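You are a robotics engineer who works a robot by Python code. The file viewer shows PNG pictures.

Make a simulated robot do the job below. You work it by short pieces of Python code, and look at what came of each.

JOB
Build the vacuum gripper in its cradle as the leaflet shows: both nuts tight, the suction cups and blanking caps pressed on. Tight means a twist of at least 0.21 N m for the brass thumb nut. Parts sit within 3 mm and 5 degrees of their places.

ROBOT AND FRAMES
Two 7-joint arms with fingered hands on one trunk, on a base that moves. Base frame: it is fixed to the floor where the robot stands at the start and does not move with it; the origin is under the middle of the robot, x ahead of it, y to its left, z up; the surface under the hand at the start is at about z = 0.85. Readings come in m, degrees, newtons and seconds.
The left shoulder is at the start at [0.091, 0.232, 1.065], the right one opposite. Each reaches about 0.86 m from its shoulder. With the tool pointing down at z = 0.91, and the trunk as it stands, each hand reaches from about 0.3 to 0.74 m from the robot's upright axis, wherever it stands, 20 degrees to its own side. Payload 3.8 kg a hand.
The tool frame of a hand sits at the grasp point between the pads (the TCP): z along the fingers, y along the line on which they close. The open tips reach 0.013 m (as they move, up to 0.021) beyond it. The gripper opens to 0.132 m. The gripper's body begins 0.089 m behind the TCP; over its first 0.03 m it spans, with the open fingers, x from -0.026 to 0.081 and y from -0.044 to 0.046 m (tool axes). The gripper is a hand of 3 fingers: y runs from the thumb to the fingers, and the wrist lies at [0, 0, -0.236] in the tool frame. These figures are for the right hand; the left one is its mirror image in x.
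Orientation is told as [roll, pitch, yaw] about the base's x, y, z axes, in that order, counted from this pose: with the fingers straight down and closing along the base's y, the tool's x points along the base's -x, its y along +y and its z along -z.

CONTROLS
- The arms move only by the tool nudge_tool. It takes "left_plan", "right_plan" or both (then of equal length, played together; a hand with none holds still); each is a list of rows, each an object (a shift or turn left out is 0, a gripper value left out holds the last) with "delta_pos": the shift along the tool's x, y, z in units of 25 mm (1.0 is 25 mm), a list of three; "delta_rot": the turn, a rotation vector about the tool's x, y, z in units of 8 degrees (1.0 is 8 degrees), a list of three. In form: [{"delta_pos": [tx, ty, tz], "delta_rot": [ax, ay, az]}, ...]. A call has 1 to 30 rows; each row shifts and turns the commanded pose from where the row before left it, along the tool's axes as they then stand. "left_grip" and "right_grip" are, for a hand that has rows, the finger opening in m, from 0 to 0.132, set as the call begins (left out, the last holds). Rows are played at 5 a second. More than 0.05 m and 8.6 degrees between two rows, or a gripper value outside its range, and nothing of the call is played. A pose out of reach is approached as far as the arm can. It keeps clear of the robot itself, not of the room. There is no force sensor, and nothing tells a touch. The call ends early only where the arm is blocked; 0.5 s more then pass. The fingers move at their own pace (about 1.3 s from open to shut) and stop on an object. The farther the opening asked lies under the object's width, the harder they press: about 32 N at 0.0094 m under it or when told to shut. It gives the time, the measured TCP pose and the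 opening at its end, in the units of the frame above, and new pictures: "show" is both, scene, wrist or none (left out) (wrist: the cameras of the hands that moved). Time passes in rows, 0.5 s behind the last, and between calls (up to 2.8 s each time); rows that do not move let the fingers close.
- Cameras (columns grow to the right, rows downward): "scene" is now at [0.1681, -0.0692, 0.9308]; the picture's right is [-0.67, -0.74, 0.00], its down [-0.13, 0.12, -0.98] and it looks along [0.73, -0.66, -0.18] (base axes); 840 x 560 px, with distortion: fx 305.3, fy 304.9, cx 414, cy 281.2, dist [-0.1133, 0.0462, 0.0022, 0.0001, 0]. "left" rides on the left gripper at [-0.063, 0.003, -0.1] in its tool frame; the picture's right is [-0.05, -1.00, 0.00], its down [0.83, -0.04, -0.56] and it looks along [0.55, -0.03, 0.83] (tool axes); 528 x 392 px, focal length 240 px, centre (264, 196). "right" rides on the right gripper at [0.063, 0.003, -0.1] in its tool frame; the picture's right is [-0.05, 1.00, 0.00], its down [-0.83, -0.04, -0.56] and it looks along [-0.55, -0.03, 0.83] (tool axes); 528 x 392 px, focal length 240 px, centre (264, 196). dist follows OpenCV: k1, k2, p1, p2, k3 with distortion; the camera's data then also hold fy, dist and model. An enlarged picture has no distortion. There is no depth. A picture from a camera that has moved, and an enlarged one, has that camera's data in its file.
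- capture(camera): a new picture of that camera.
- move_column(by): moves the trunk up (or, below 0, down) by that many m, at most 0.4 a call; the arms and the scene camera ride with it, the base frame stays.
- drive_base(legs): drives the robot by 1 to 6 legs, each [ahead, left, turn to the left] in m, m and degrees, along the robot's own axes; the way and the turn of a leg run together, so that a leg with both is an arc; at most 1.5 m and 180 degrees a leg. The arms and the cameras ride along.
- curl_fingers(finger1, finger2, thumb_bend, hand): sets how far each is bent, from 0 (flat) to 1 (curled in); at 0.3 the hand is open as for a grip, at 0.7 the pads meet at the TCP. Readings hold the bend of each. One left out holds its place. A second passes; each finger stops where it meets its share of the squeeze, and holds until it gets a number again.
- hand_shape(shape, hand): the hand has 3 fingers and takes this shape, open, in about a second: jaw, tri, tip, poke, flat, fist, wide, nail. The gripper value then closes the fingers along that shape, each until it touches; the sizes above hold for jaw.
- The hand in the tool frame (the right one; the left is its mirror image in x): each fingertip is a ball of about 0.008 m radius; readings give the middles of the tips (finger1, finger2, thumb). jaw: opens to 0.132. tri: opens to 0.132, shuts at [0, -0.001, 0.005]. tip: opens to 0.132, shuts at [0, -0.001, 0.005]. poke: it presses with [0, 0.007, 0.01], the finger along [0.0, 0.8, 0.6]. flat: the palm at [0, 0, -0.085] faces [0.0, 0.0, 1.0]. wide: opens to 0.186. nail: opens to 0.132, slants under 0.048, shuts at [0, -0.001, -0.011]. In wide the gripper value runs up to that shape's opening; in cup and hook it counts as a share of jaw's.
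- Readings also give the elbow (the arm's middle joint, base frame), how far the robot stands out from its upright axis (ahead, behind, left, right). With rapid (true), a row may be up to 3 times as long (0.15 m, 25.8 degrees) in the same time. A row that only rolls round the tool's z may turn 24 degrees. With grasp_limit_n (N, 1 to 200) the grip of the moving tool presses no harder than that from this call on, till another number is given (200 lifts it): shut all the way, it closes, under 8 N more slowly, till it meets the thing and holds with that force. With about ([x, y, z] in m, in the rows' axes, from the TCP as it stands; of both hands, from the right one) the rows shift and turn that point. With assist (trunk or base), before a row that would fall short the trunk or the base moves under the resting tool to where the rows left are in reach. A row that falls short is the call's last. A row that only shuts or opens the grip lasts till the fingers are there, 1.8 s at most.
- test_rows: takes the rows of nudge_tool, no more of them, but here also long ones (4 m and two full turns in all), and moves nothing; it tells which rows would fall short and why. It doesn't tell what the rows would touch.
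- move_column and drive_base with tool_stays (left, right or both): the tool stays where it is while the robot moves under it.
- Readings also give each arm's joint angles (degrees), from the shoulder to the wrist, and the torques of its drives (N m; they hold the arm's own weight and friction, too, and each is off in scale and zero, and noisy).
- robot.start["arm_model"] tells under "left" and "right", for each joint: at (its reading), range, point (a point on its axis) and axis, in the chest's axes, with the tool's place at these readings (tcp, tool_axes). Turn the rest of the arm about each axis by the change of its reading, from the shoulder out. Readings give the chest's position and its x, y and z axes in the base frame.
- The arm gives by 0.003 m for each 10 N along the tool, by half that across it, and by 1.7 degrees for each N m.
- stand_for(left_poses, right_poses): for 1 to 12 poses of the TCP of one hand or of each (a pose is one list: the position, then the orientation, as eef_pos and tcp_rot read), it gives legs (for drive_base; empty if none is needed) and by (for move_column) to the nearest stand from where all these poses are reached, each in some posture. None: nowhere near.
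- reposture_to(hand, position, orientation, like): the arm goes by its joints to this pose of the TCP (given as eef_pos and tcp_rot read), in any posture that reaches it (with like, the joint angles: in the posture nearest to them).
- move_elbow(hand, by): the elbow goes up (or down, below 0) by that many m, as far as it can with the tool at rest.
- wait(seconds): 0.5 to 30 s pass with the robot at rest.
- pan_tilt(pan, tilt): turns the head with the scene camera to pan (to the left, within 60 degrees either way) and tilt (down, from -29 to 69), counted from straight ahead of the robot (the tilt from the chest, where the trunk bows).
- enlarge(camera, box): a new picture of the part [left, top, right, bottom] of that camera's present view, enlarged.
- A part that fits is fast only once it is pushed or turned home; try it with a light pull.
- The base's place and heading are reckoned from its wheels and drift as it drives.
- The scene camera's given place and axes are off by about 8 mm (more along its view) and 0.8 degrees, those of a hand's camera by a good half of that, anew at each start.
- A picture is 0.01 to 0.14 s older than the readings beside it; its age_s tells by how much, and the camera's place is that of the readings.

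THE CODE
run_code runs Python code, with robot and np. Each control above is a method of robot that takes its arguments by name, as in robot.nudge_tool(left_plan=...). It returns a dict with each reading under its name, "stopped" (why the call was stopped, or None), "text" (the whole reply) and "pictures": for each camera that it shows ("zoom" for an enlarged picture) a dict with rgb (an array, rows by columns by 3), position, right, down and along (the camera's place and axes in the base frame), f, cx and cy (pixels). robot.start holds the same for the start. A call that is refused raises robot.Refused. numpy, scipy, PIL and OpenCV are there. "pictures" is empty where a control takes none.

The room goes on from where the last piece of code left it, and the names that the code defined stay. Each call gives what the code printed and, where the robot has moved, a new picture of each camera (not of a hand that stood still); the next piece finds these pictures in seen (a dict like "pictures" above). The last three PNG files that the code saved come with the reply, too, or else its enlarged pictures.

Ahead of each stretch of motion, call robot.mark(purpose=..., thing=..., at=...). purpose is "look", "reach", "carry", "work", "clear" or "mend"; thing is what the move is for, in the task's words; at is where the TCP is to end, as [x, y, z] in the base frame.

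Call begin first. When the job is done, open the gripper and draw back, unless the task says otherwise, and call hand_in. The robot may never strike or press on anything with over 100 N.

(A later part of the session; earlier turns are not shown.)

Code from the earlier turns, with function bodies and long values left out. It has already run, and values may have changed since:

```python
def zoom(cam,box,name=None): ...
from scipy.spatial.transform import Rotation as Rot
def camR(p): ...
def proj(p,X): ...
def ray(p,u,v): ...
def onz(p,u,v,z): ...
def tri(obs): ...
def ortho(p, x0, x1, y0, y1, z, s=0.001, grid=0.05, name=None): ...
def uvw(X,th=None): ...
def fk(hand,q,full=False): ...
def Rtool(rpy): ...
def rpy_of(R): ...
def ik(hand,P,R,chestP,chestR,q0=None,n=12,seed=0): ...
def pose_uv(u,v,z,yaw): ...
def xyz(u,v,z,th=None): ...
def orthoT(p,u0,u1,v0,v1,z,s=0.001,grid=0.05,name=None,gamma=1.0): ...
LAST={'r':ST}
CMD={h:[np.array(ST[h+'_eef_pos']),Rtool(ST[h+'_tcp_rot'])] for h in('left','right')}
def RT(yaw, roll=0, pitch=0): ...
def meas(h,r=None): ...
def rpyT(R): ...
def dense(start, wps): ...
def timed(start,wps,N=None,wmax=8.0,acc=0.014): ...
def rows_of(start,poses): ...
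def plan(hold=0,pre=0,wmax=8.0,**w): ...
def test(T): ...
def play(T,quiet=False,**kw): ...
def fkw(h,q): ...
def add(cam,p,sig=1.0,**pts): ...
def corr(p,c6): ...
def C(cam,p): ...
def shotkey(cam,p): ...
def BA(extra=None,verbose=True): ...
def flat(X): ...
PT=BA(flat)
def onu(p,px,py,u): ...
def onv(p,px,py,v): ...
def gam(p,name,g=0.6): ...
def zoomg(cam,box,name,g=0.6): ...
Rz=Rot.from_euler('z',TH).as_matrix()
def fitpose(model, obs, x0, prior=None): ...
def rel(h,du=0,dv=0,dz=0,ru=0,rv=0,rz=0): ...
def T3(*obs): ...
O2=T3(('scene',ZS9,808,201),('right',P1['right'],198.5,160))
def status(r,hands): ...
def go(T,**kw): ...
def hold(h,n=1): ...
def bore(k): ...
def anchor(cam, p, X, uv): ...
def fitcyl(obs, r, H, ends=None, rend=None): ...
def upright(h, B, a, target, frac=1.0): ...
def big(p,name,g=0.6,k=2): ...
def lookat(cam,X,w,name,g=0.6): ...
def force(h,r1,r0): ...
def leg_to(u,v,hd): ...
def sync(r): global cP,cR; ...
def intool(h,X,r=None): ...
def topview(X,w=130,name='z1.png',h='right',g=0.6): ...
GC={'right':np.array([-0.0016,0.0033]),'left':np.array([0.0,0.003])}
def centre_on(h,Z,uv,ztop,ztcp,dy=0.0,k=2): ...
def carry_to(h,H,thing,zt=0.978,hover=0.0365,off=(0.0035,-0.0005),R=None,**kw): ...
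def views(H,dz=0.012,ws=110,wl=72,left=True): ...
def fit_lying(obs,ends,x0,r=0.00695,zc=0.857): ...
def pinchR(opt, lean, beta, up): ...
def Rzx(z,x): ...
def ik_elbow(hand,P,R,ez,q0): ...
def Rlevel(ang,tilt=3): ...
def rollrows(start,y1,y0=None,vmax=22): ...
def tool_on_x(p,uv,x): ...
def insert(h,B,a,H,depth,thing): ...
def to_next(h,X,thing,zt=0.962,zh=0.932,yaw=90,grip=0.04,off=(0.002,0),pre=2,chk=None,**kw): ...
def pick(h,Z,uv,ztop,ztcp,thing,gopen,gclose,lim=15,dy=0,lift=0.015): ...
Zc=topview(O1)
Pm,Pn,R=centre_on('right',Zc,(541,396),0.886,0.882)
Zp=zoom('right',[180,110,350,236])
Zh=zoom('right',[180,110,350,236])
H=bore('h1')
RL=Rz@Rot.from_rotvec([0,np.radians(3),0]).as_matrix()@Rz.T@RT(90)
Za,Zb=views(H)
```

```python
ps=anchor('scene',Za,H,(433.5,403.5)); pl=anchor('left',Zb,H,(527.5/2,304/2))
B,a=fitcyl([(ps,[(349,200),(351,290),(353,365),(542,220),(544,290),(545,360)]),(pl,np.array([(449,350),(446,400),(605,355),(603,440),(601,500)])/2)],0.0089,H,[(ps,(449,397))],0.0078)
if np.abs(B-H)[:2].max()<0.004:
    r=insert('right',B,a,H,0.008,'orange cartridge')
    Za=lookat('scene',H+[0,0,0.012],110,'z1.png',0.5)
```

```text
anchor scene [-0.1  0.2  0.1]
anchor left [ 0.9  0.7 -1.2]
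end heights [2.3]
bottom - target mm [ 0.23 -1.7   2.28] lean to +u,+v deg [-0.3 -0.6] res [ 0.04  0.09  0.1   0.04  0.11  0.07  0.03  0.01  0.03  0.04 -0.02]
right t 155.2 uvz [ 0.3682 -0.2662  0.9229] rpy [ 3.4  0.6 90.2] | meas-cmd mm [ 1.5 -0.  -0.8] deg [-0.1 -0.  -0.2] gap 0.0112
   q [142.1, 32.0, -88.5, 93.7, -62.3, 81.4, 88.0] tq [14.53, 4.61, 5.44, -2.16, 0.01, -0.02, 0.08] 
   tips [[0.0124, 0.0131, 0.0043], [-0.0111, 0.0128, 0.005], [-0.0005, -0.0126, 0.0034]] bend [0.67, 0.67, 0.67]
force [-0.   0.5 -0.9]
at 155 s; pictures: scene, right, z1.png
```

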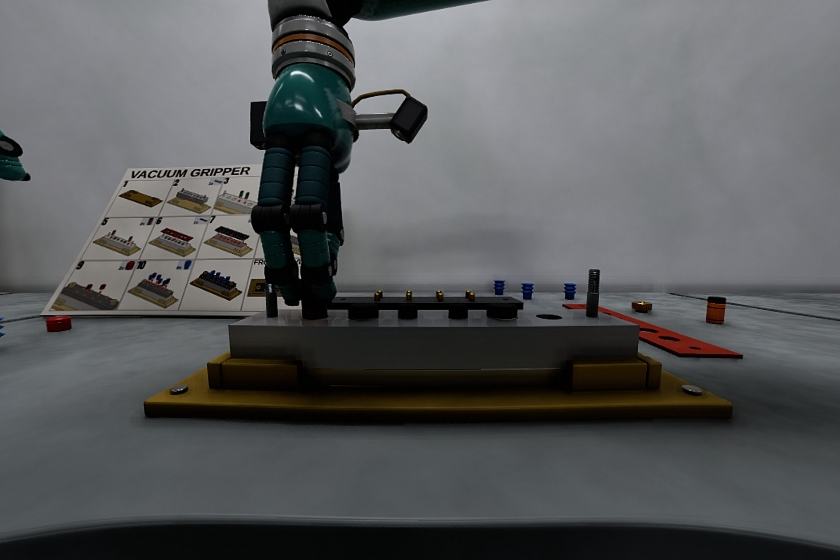

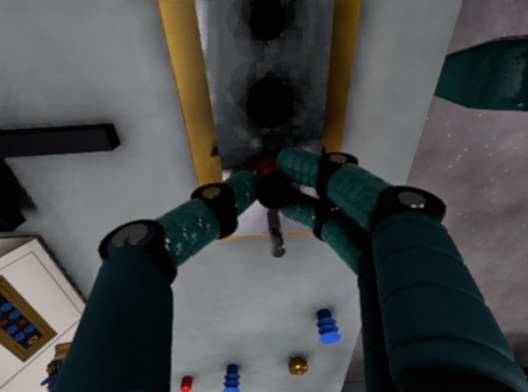

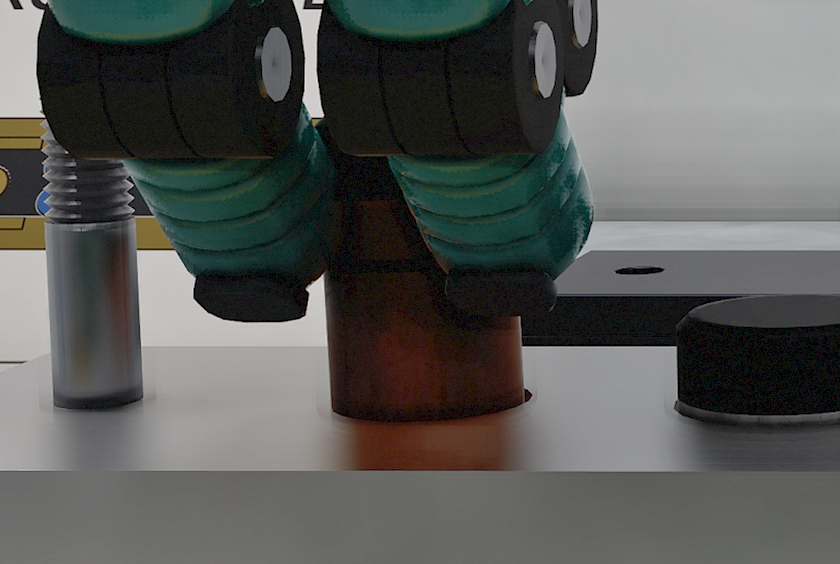

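```python
O2[:]=[0.540,-0.759,0.886]
T=to_next('right',O2,'orange cartridge',zt=0.96,zh=0.928,chk=[(xyz(0.542,-0.759,0.882),RT(90)),(xyz(0.542,-0.759,0.975),RT(90)),(xyz(0.366,-0.438,0.975),RT(90)),(xyz(0.366,-0.438,0.92),RT(90))])
r=go(T,right_grip=0.038,grasp_limit_n=200)
Zc=topview(O2); print(2*proj(C('right',Zc),xyz(*O2)),uvw(r['right_elbow'])); P7={k:dict(v) for k,v in seen.items()}
PR7=robot.capture(camera='right')['pictures']['right']
```

```text
every row is in reach
right t 160.2 uvz [ 0.5428 -0.7586  0.9293] rpy [ 0.4  0.  90.4] | meas-cmd mm [0.8 0.4 1.3] deg [-0.4  0.  -0.4] gap 0.0368
   q [126.3, 82.3, -91.8, 73.6, -73.7, 92.2, 17.6] tq [12.41, 2.51, 5.27, -1.37, -0.11, 0.05, 0.11] 
   tips [[0.0121, 0.0269, 0.0064], [-0.0113, 0.0267, 0.0051], [-0.0005, -0.028, 0.004]] bend [0.59, 0.59, 0.59]
[530.7588 390.7363] [ 0.2547 -0.824   1.1439]
at 160 s; pictures: scene, right, z1.png
```

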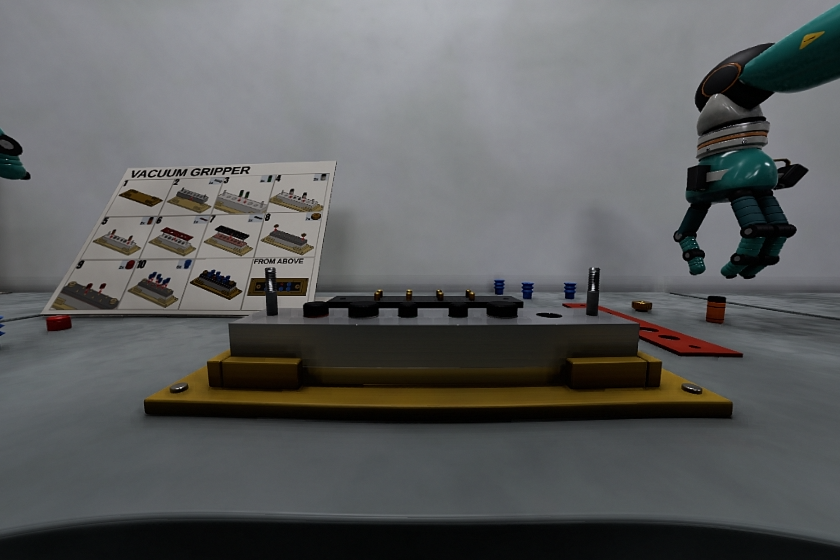

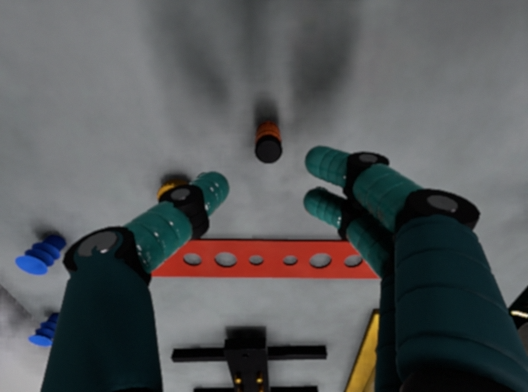

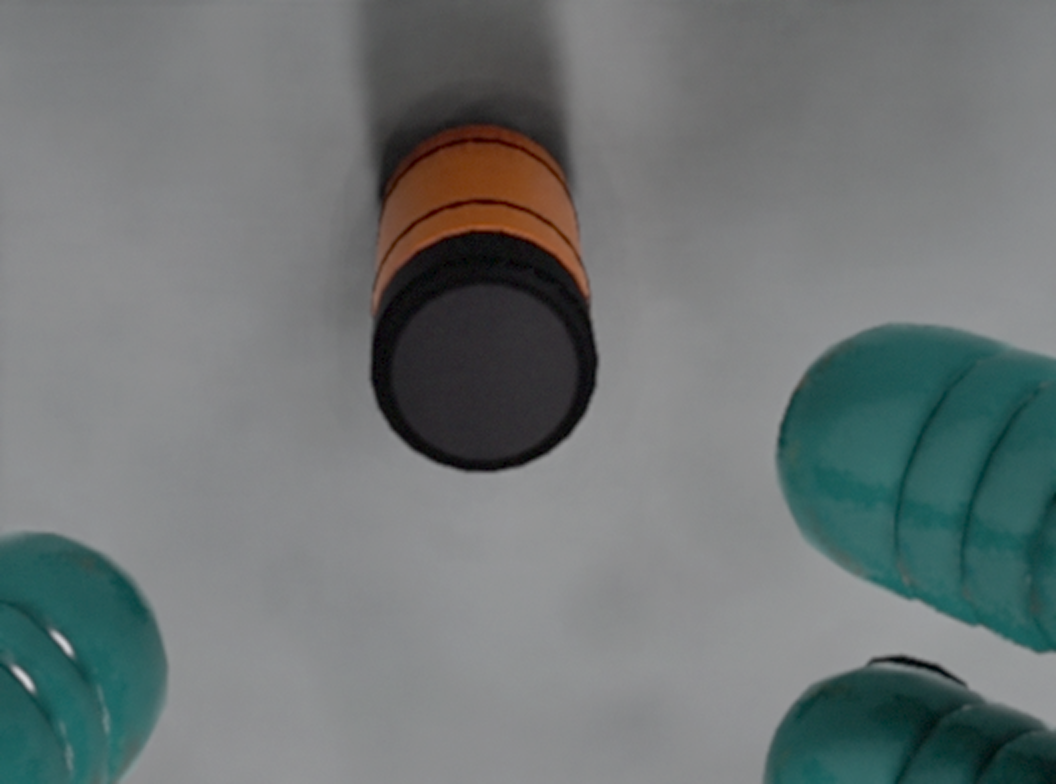

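```python
def descend(h,Z,uv,ztop,ztcp,thing,gopen,off=(0.0028,-0.0013),k=2):
    X=uvw(onz(C(h,Z),uv[0]/k,uv[1]/k,ztop)); print('part',X)
    R=CMD[h][1]; Pn=xyz(X[0]+off[0],X[1]+off[1],ztcp); Pm=Pn.copy(); Pm[2]=ztop+0.018
    robot.mark(purpose='reach',thing=thing,at=list(Pn))
    r=go(plan(**{h:[(Pm,R,0.012,0.005),(Pn,R,0.01)]}),**{h+'_grip':gopen})
    Zp=zoom(h,[180,110,350,236]); big(Zp,'z2.png'); return r,Zp
r,Zp=descend('right',Zc,(485,371),0.886,0.882,'orange cartridge',0.028)
ZG7=zoom('right',[130,240,400,392]); 
```

```text
part [ 0.5435 -0.7608  0.886 ]
right t 161.7 uvz [ 0.5481 -0.7622  0.8821] rpy [ 0.   0.1 90.4] | meas-cmd mm [ 1.8 -0.1  0.1] deg [ 0.   0.1 -0.4] gap 0.0279
   q [121.3, 81.9, -93.4, 74.8, -74.1, 85.4, 17.5] tq [13.13, 2.67, 5.46, -1.92, -0.05, 0.07, 0.06] 
   tips [[0.0118, 0.0221, 0.0054], [-0.0117, 0.0224, 0.005], [-0.0004, -0.0232, 0.0036]] bend [0.62, 0.62, 0.62]
at 162 s; pictures: scene, right, z2.png
```

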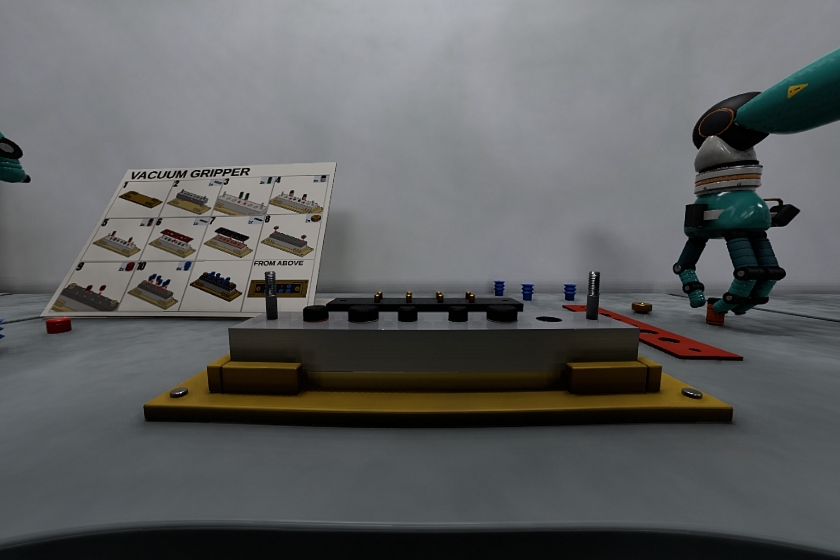

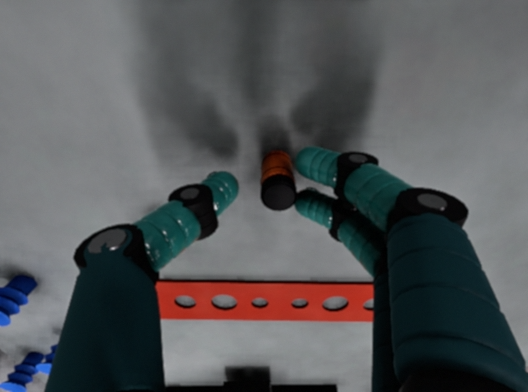

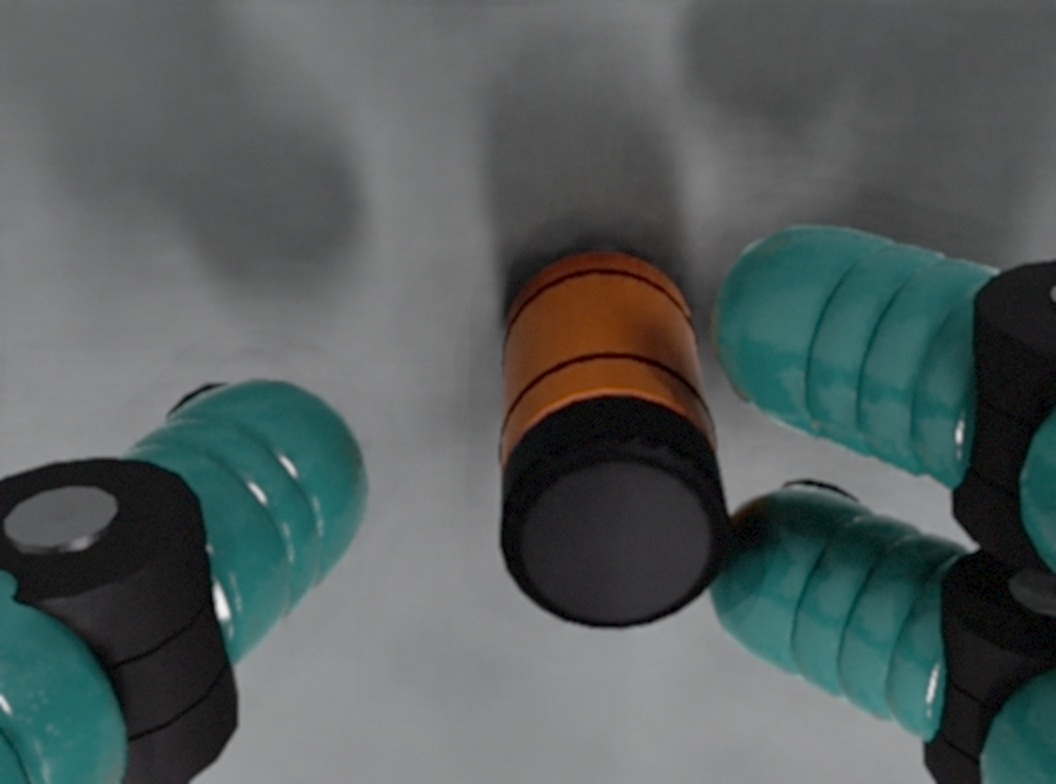

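```python
def fine(h,Zp,uv,ref,ztop,k=2,gain=1.0):
    p=C(h,Zp); d=(onz(p,uv[0]/k,uv[1]/k,ztop)-onz(p,ref[0]/k,ref[1]/k,ztop))*gain; print('fine',(uvw(d)*1000).round(1))
    if np.linalg.norm(d)>0.0007: return go(plan(**{h:[(CMD[h][0]+d,CMD[h][1],0.002)]}),quiet=True)
def close_lift(h,g,thing,lim=15,lift=15):
    r=play(hold(h),**{h+'_grip':g},grasp_limit_n=lim,quiet=True)
    robot.mark(purpose='carry',thing=thing,at=list(CMD[h][0]+[0,0,lift/1000]))
    r=go(plan(**{h:[rel(h,0,0,lift)+(0.01,)]}))
    Z=zoom(h,[180,110,350,236]); big(Z,'z3.png'); return r,Z
fine('right',Zp,(616,541),(591,526),0.886,gain=0.9)
r,Zh=close_lift('right',0.007,'orange cartridge')
tp=np.array(r['right_fingertips'])
if abs(tp[0,1]-tp[1,1])<0.004 and r['right_finger_gap']>0.009:
    H=bore('h6'); RL=Rz@Rot.from_rotvec([0,np.radians(1.5),0]).as_matrix()@Rz.T@RT(90)
    r=carry_to('right',H,'orange cartridge',zt=0.978,hover=0.0355,off=(0.003,0.001),R=RL)
    Za,Zb=views(H)
```

```text
fine [-1.7  1.3  0. ]
right t 164.8 uvz [ 0.5465 -0.7619  0.8984] rpy [-0.2  0.  90.4] | meas-cmd mm [ 1.9 -1.1  1.4] deg [ 0.2 -0.  -0.4] gap 0.0114
   q [122.6, 82.4, -92.7, 75.0, -74.1, 87.3, 17.6] tq [12.98, 2.47, 5.49, -1.87, -0.03, 0.18, 0.09] 
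   tips [[0.0122, 0.0104, 0.0039], [-0.0118, 0.0126, 0.0041], [-0.0001, -0.0118, 0.003]] bend [0.68, 0.67, 0.67]
right t 168.6 uvz [ 0.3679 -0.4384  0.9322] rpy [ 1.7  0.1 90.2] | meas-cmd mm [ 1.1 -1.2 -1.8] deg [-0.2  0.1 -0.2] gap 0.0115
   q [140.4, 63.1, -89.5, 118.4, -64.6, 82.3, 82.0] tq [12.19, 1.62, 5.17, -2.09, -0.05, 0.07, 0.08] 
   tips [[0.0122, 0.0104, 0.0039], [-0.0118, 0.0126, 0.0041], [-0.0001, -0.0118, 0.003]] bend [0.69, 0.67, 0.67]
at 169 s; pictures: scene, right, z3.png, z1.png, z2.png
```

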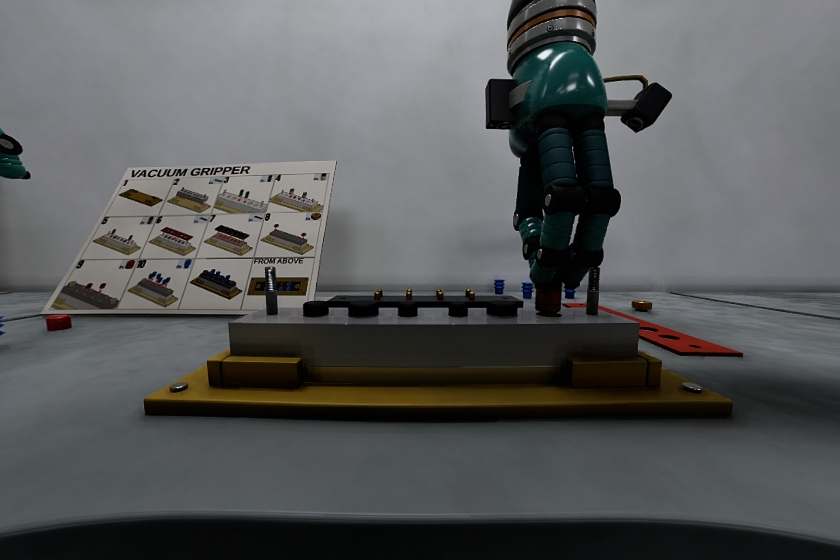

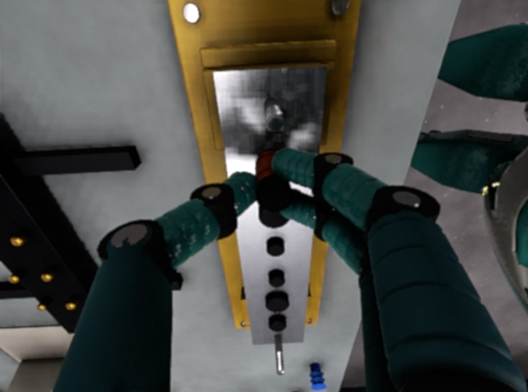

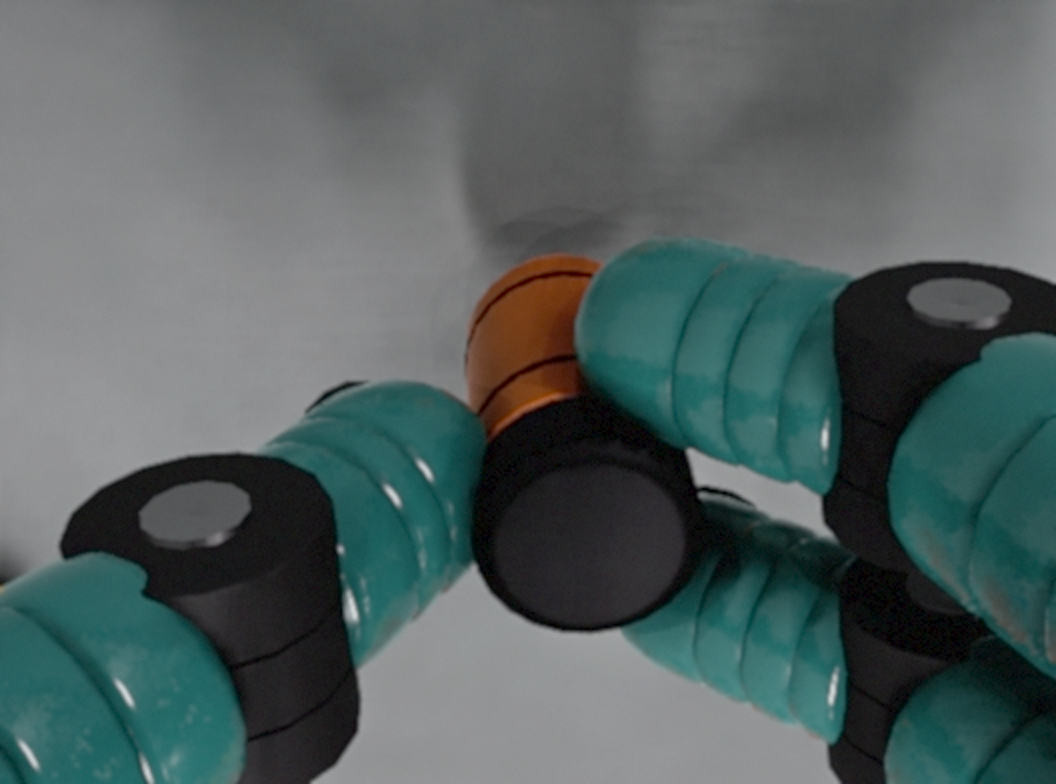

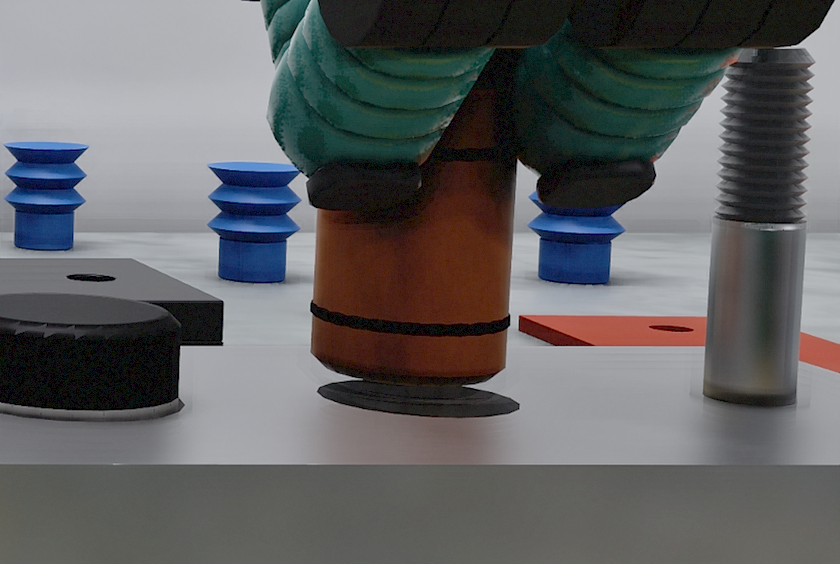

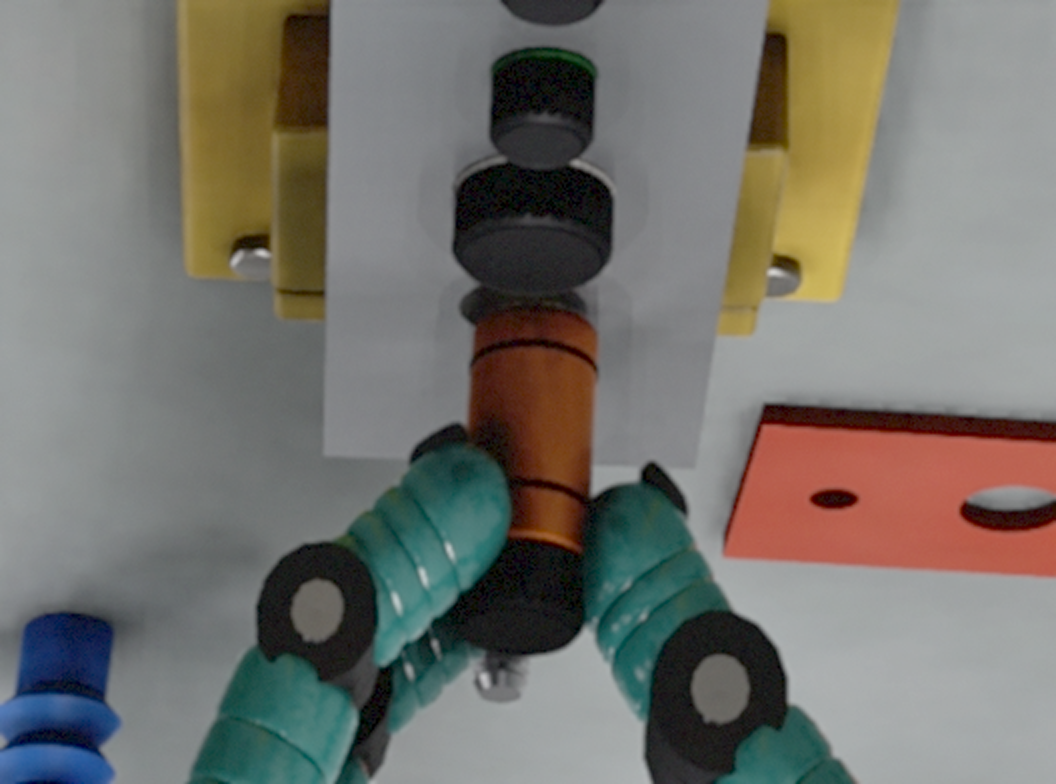

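```python
ps=anchor('scene',Za,H,(419,399)); pl=anchor('left',Zb,H,(524.5/2,309/2))
B,a=fitcyl([(ps,[(317,215),(314,280),(311,345),(516,180),(512,280),(507,355)]),(pl,np.array([(473,345),(470,410),(597,350),(592,440),(586,520)])/2)],0.0089,H,[(ps,(410,386))],0.0078)
if np.abs(B-H)[:2].max()<0.004:
    r=insert('right',B,a,H,0.008,'orange cartridge')
    Za=lookat('scene',H+[0,0,0.012],110,'z1.png',0.5)
```

```text
anchor scene [0.5 1.  0.1]
anchor left [ 1.   0.6 -1.4]
end heights [2.8]
bottom - target mm [1.94 0.51 2.77] lean to +u,+v deg [-2.5  0.6] res [ 0.07  0.09  0.1   0.01  0.15  0.09 -0.04 -0.5  -0.27 -0.1  -0.16]
right t 170.6 uvz [ 0.3667 -0.4393  0.924 ] rpy [ 3.8 -0.4 90.1] | meas-cmd mm [ 0.4 -1.2  0.8] deg [ 0.2  0.3 -0.1] gap 0.0122
   q [138.5, 63.0, -89.7, 117.7, -64.1, 81.7, 80.8] tq [12.55, 2.07, 5.25, -2.18, -0.09, 0.05, 0.06] 
   tips [[0.0122, 0.0104, 0.0039], [-0.0118, 0.0126, 0.0041], [-0.0001, -0.0118, 0.003]] bend [0.69, 0.67, 0.67]
force [ 0.2 -0.1  0.6]
at 171 s; pictures: scene, right, z1.png
```

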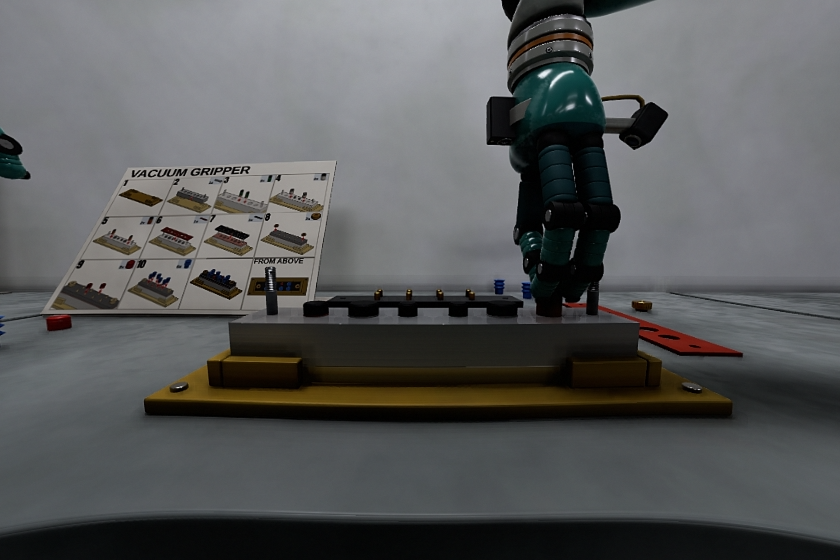

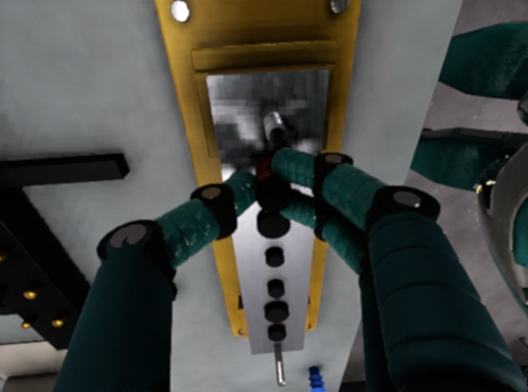

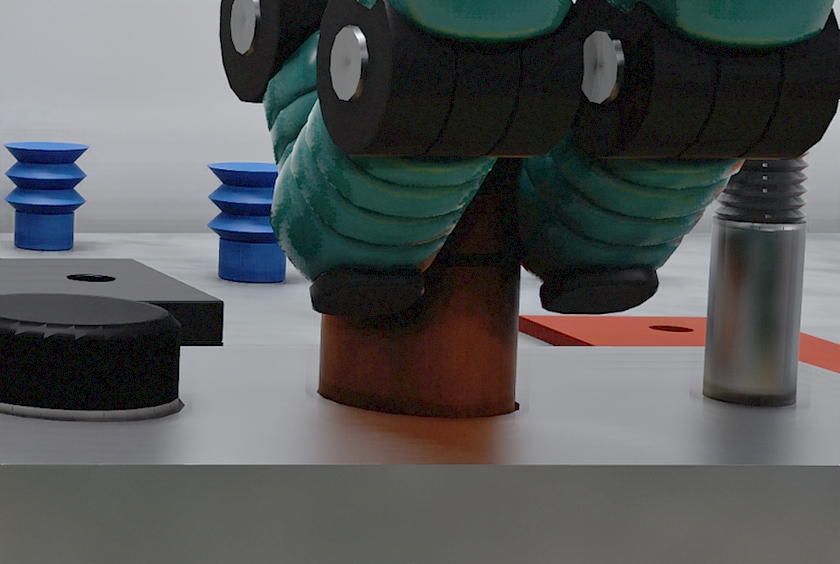

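```python
gs=np.array([uvw(PT['g%d'%i]) for i in range(8)]); GK=gs.mean(0); dg=gs[7]-gs[0]; ga=np.degrees(np.arctan2(dg[1],dg[0])); print(GK,ga,np.linalg.norm(dg))
T=to_next('right',GK,'red gasket',zt=0.96,zh=0.905,yaw=180+ga,off=(0,0))
r=go(T,right_grip=0.05,grasp_limit_n=200)
r=robot.hand_shape(shape='nail',hand='right'); LAST['r']=r
Zc=zoom('right',[130,0,400,200]); big(Zc,'z1.png',0.8); Zd=zoom('right',[130,160,400,360]); big(Zd,'z2.png',0.8)
Za=zoomg('scene',[220,255,650,350],'z3.png')
```

```text
[ 0.5441 -0.6245  0.8525] -3.2425416607500255 0.23652465244002585
right t 175.8 uvz [ 0.5461 -0.6238  0.9033] rpy [  0.1  -0.1 176.9] | meas-cmd mm [ 2.   0.7 -1.7] deg [-0.1 -0.1 -0.1] gap 0.0501
   q [121.5, 72.4, -82.8, 84.2, -77.0, 91.0, -48.2] tq [14.3, 4.04, 5.76, -1.44, -0.11, 0.04, 0.0] 
   tips [[0.012, 0.0336, 0.005], [-0.0116, 0.0332, 0.0052], [0.0001, -0.0339, 0.0036]] bend [0.55, 0.55, 0.55]
at 177 s; pictures: scene, right, z1.png, z2.png, z3.png
```

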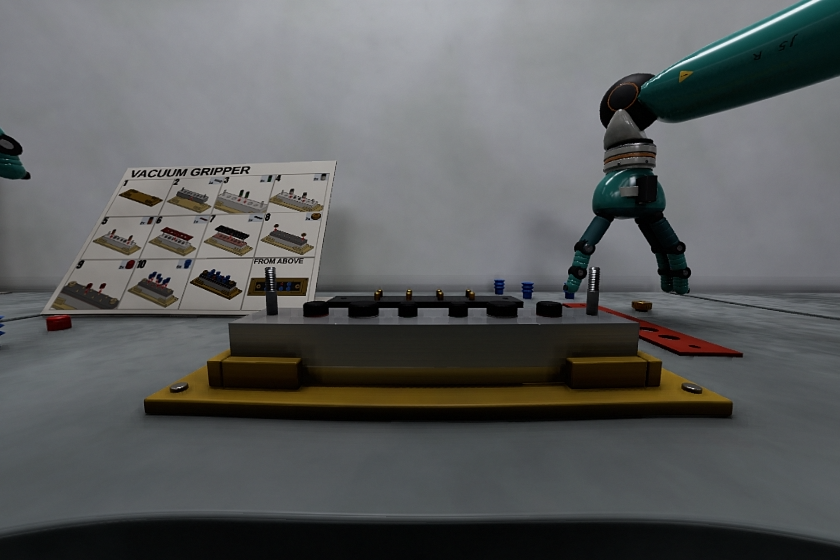

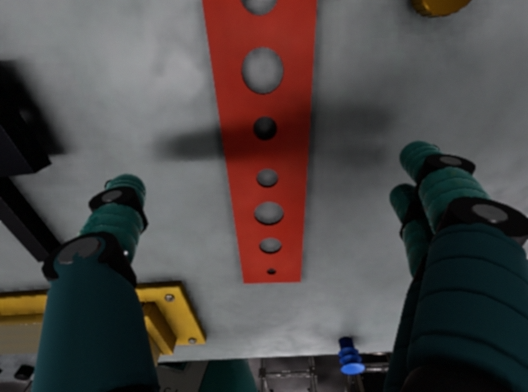

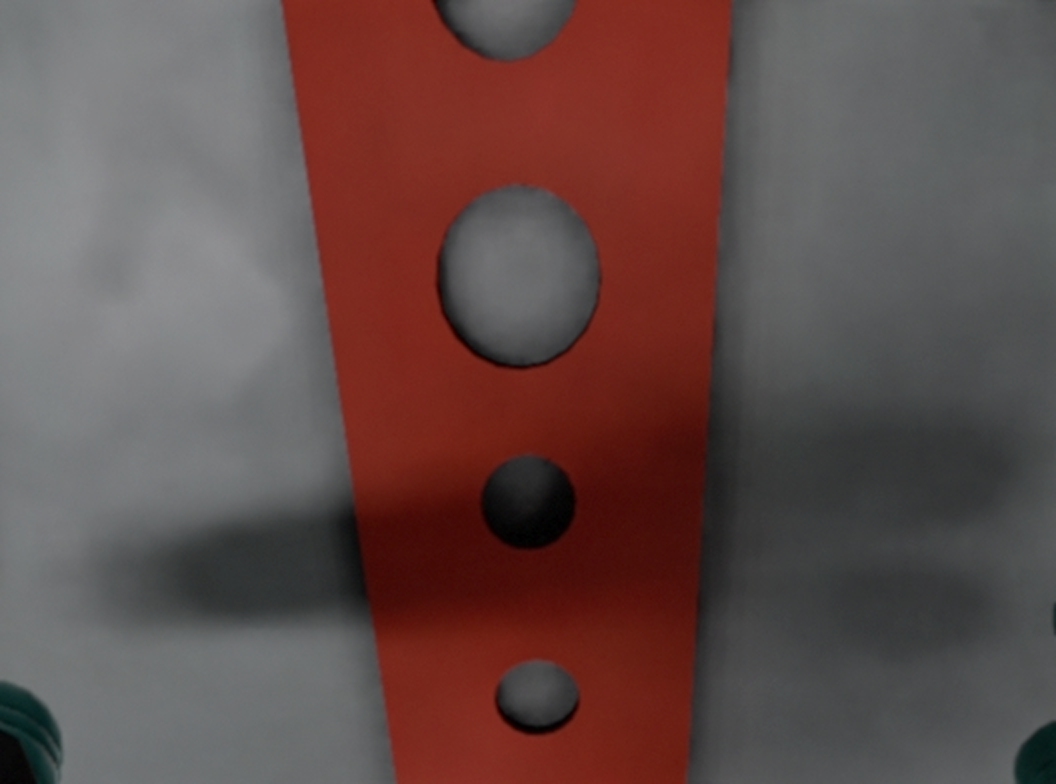

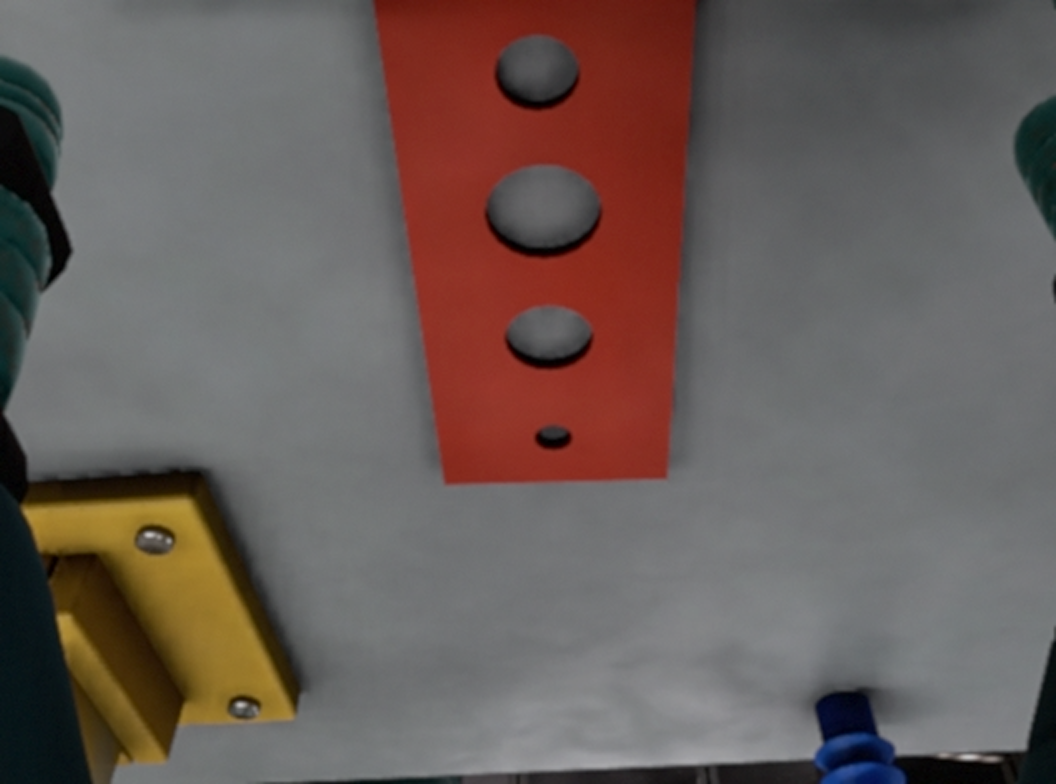

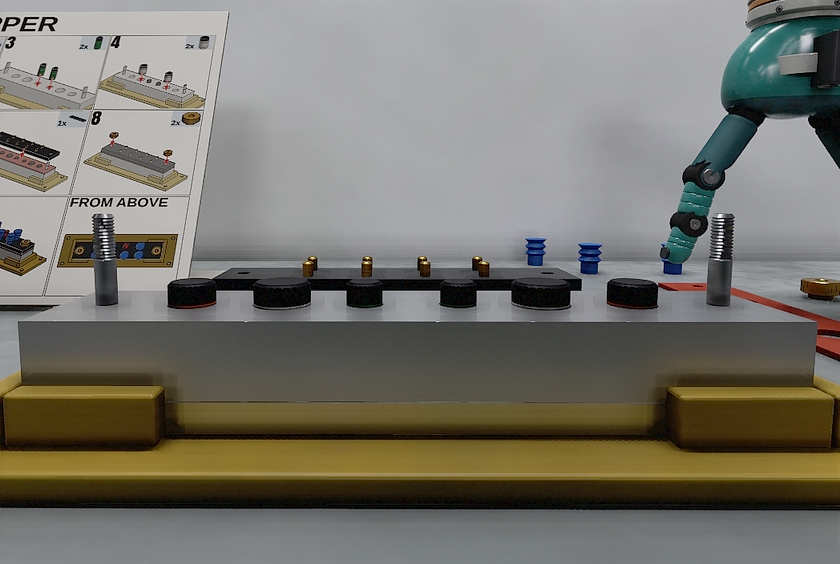

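```python
GM={'g%d'%i:(0,s,0) for i,s in enumerate((-.118,-.085,-.05,-.018,.018,.05,.085,.118))}
pc,pd=C('right',Zc),C('right',Zd)
def oz(p,u,v,z=0.8525,k=2): return uvw(onz(p,u/k,v/k,z))
pts={'g5':(oz(pc,519,184)+oz(pc,519,369))/2,'g4':(oz(pc,528,454)+oz(pc,528,549))/2,'g3':(oz(pd,538,35)+oz(pd,538,109))/2,'g2':oz(pd,543.5,211),'g1':oz(pd,549,337),'g0':oz(pd,553.5,437)}
for k,v in pts.items(): print(k,v)
print('width',np.linalg.norm(oz(pd,445,485)-oz(pd,667,478)),np.linalg.norm(oz(pc,355,500)-oz(pc,705,490)))
print('holes',[round(np.linalg.norm(oz(p,*a)-oz(p,*b)),4) for p,a,b in((pc,(436,277),(602,277)),(pc,(481,502),(576,502)),(pd,(505,337),(593,336)),(pd,(535,437),(572,437)))])
A_=np.array([[1,GM[k][1]] for k in pts]); co=np.linalg.lstsq(A_,np.array(list(pts.values())),rcond=None)[0]; print(co,np.degrees(np.arctan2(co[1,1],co[1,0])))
GK=co[0]; ga=np.degrees(np.arctan2(co[1,1],co[1,0]))
print('cup',oz(pd,845,708,0.85))
```

```text
g5 [ 0.5907 -0.6261  0.8525]
g4 [ 0.5587 -0.624   0.8525]
g3 [ 0.5226 -0.622   0.8525]
g2 [ 0.4908 -0.62    0.8525]
g1 [ 0.4556 -0.6179  0.8525]
g0 [ 0.422  -0.6158  0.8525]
width 0.05598004585994325 0.056439726569904064
holes [np.float64(0.0237), np.float64(0.0154), np.float64(0.0196), np.float64(0.009)]
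[[ 0.5406 -0.623   0.8525]
 [ 1.003  -0.0607  0.    ]] -3.460998809108345
cup [ 0.2781 -0.6973  0.85  ]
at 177 s; pictures: none, as the robot has not moved
```

```python
tg=xyz(GK[0]+0.0008,GK[1]-0.0003,0.862)
robot.mark(purpose='reach',thing='red gasket',at=list(tg))
r=go(plan(hold=2,right=[(tg,RT(180+ga),0.008)]),right_grip=0.056)
Za=lookat('scene',np.array([GK[0],GK[1],0.865]),120,'z1.png',0.6); Zc=zoom('right',[130,100,400,300]); big(Zc,'z2.png',0.7)
```

```text
right t 178.8 uvz [ 0.5427 -0.6232  0.8618] rpy [  0.1  -0.1 176.8] | meas-cmd mm [ 1.2  0.1 -0.2] deg [-0.1 -0.1 -0.2] gap 0.0557
   q [118.1, 72.4, -85.0, 86.5, -78.5, 85.5, -47.1] tq [14.99, 4.38, 5.92, -1.24, -0.03, 0.12, 0.04] 
   tips [[0.012, 0.0334, -0.0062], [-0.0123, 0.0327, -0.006], [0.0009, -0.0326, -0.0044]] bend [0.57, 0.57, 0.43]
at 179 s; pictures: scene, right, z1.png, z2.png
```

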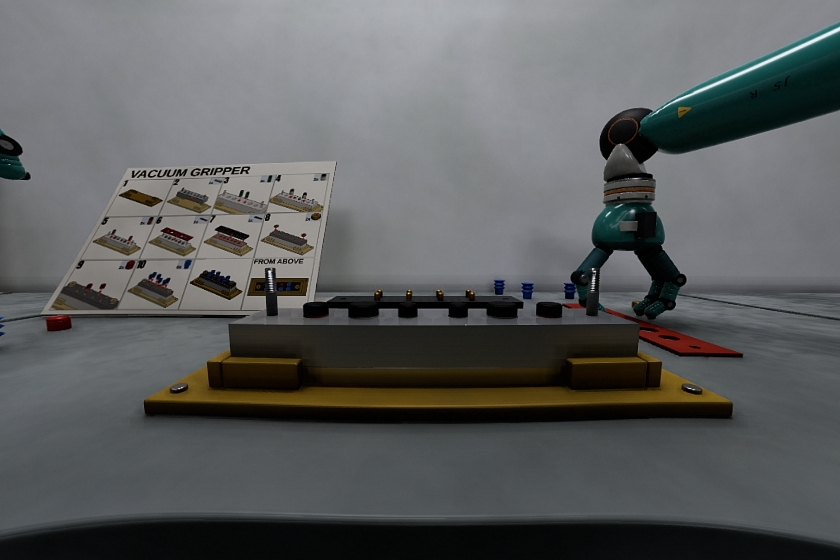

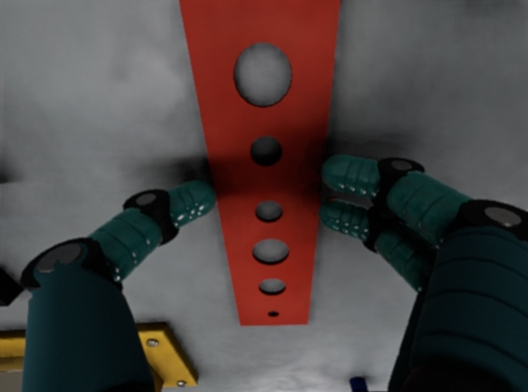

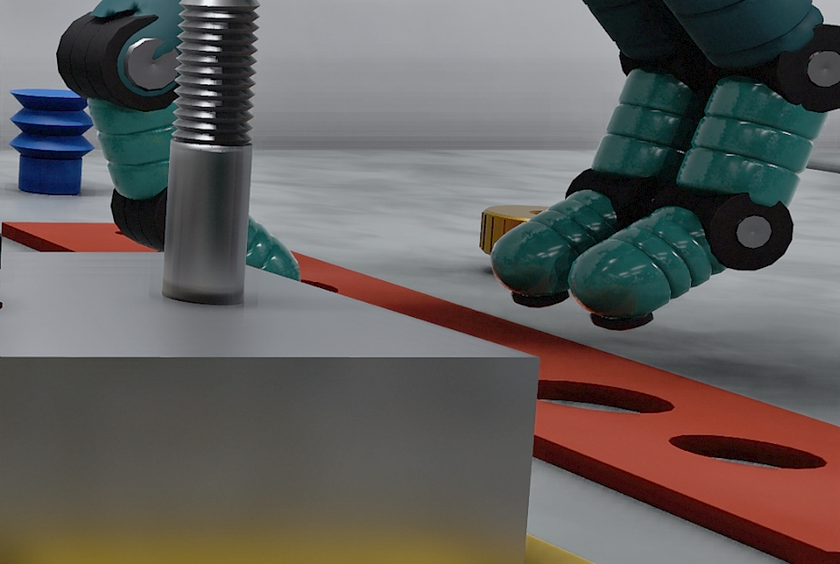

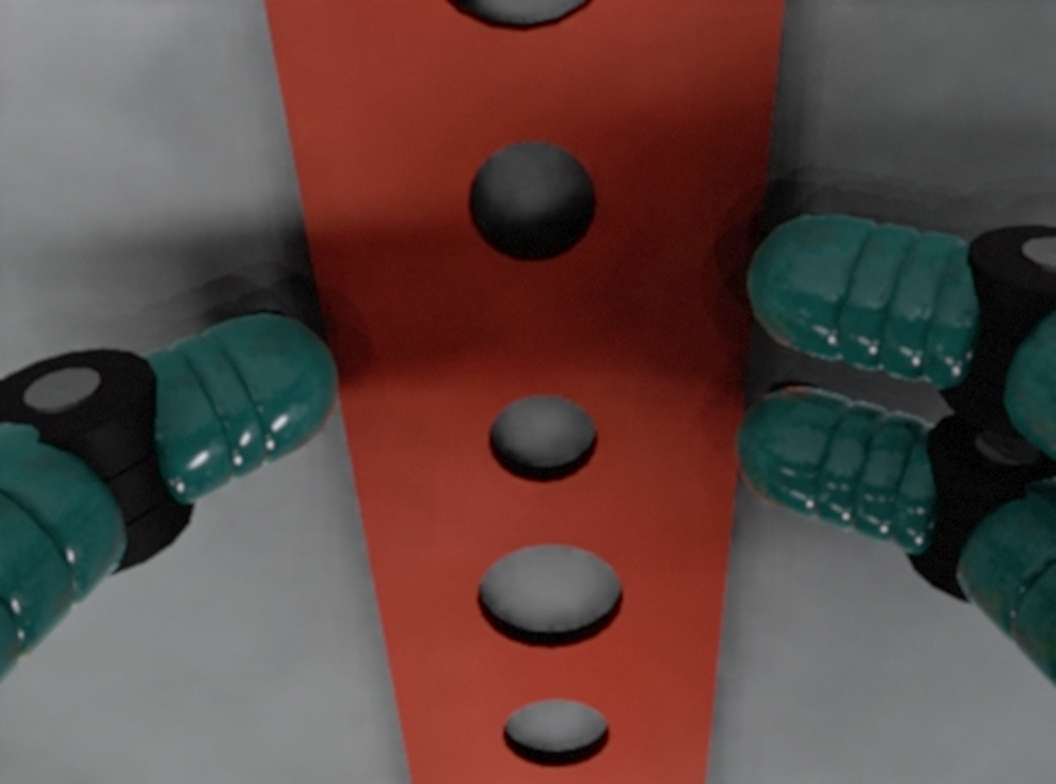

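```python
r0=r
r=go(plan(right=[rel('right',0,0,-10)+(0.004,)])); print(force('right',r,r0))
Za=lookat('scene',np.array([GK[0],GK[1],0.865]),120,'z1.png',0.6)
r=go(plan(hold=3,right=[rel('right',0,0,-5)+(0.0015,)]),right_grip=0.0,grasp_limit_n=12); print(force('right',r,r0))
Zc=zoom('right',[130,100,400,300]); big(Zc,'z2.png',0.7)
Za=lookat('scene',np.array([GK[0],GK[1],0.865]),120,'z3.png',0.6)
```

```text
right t 179.7 uvz [ 0.543  -0.6236  0.8531] rpy [  0.1   0.  176.9] | meas-cmd mm [ 1.5 -0.3  1.1] deg [-0.1  0.  -0.3] gap 0.0552
   q [117.4, 72.2, -85.1, 86.7, -78.9, 84.6, -46.9] tq [13.3, 3.73, 5.55, -1.26, -0.13, 0.01, 0.0] 
   tips [[0.012, 0.0359, -0.0064], [-0.0126, 0.0352, -0.0063], [0.0005, -0.0366, -0.0073]] bend [0.55, 0.56, 0.42]
[ 0.7  0.2 -2.7]
right t 181.2 uvz [ 0.5439 -0.6238  0.8518] rpy [ -0.4   0.  176.9] | meas-cmd mm [ 2.4 -0.5  4.8] deg [ 0.4 -0.  -0.3] gap 0.0496
   q [116.9, 72.2, -85.0, 86.7, -79.0, 84.1, -47.1] tq [10.47, 2.93, 3.51, -0.64, -0.09, -0.07, 0.04] 
   tips [[0.0121, 0.0321, -0.0095], [-0.0117, 0.0328, -0.0105], [0.0002, -0.0331, -0.0096]] bend [0.59, 0.59, 0.43]
[ 0.7  0.5 -9.1]
at 181 s; pictures: scene, right, z1.png, z2.png, z3.png
```

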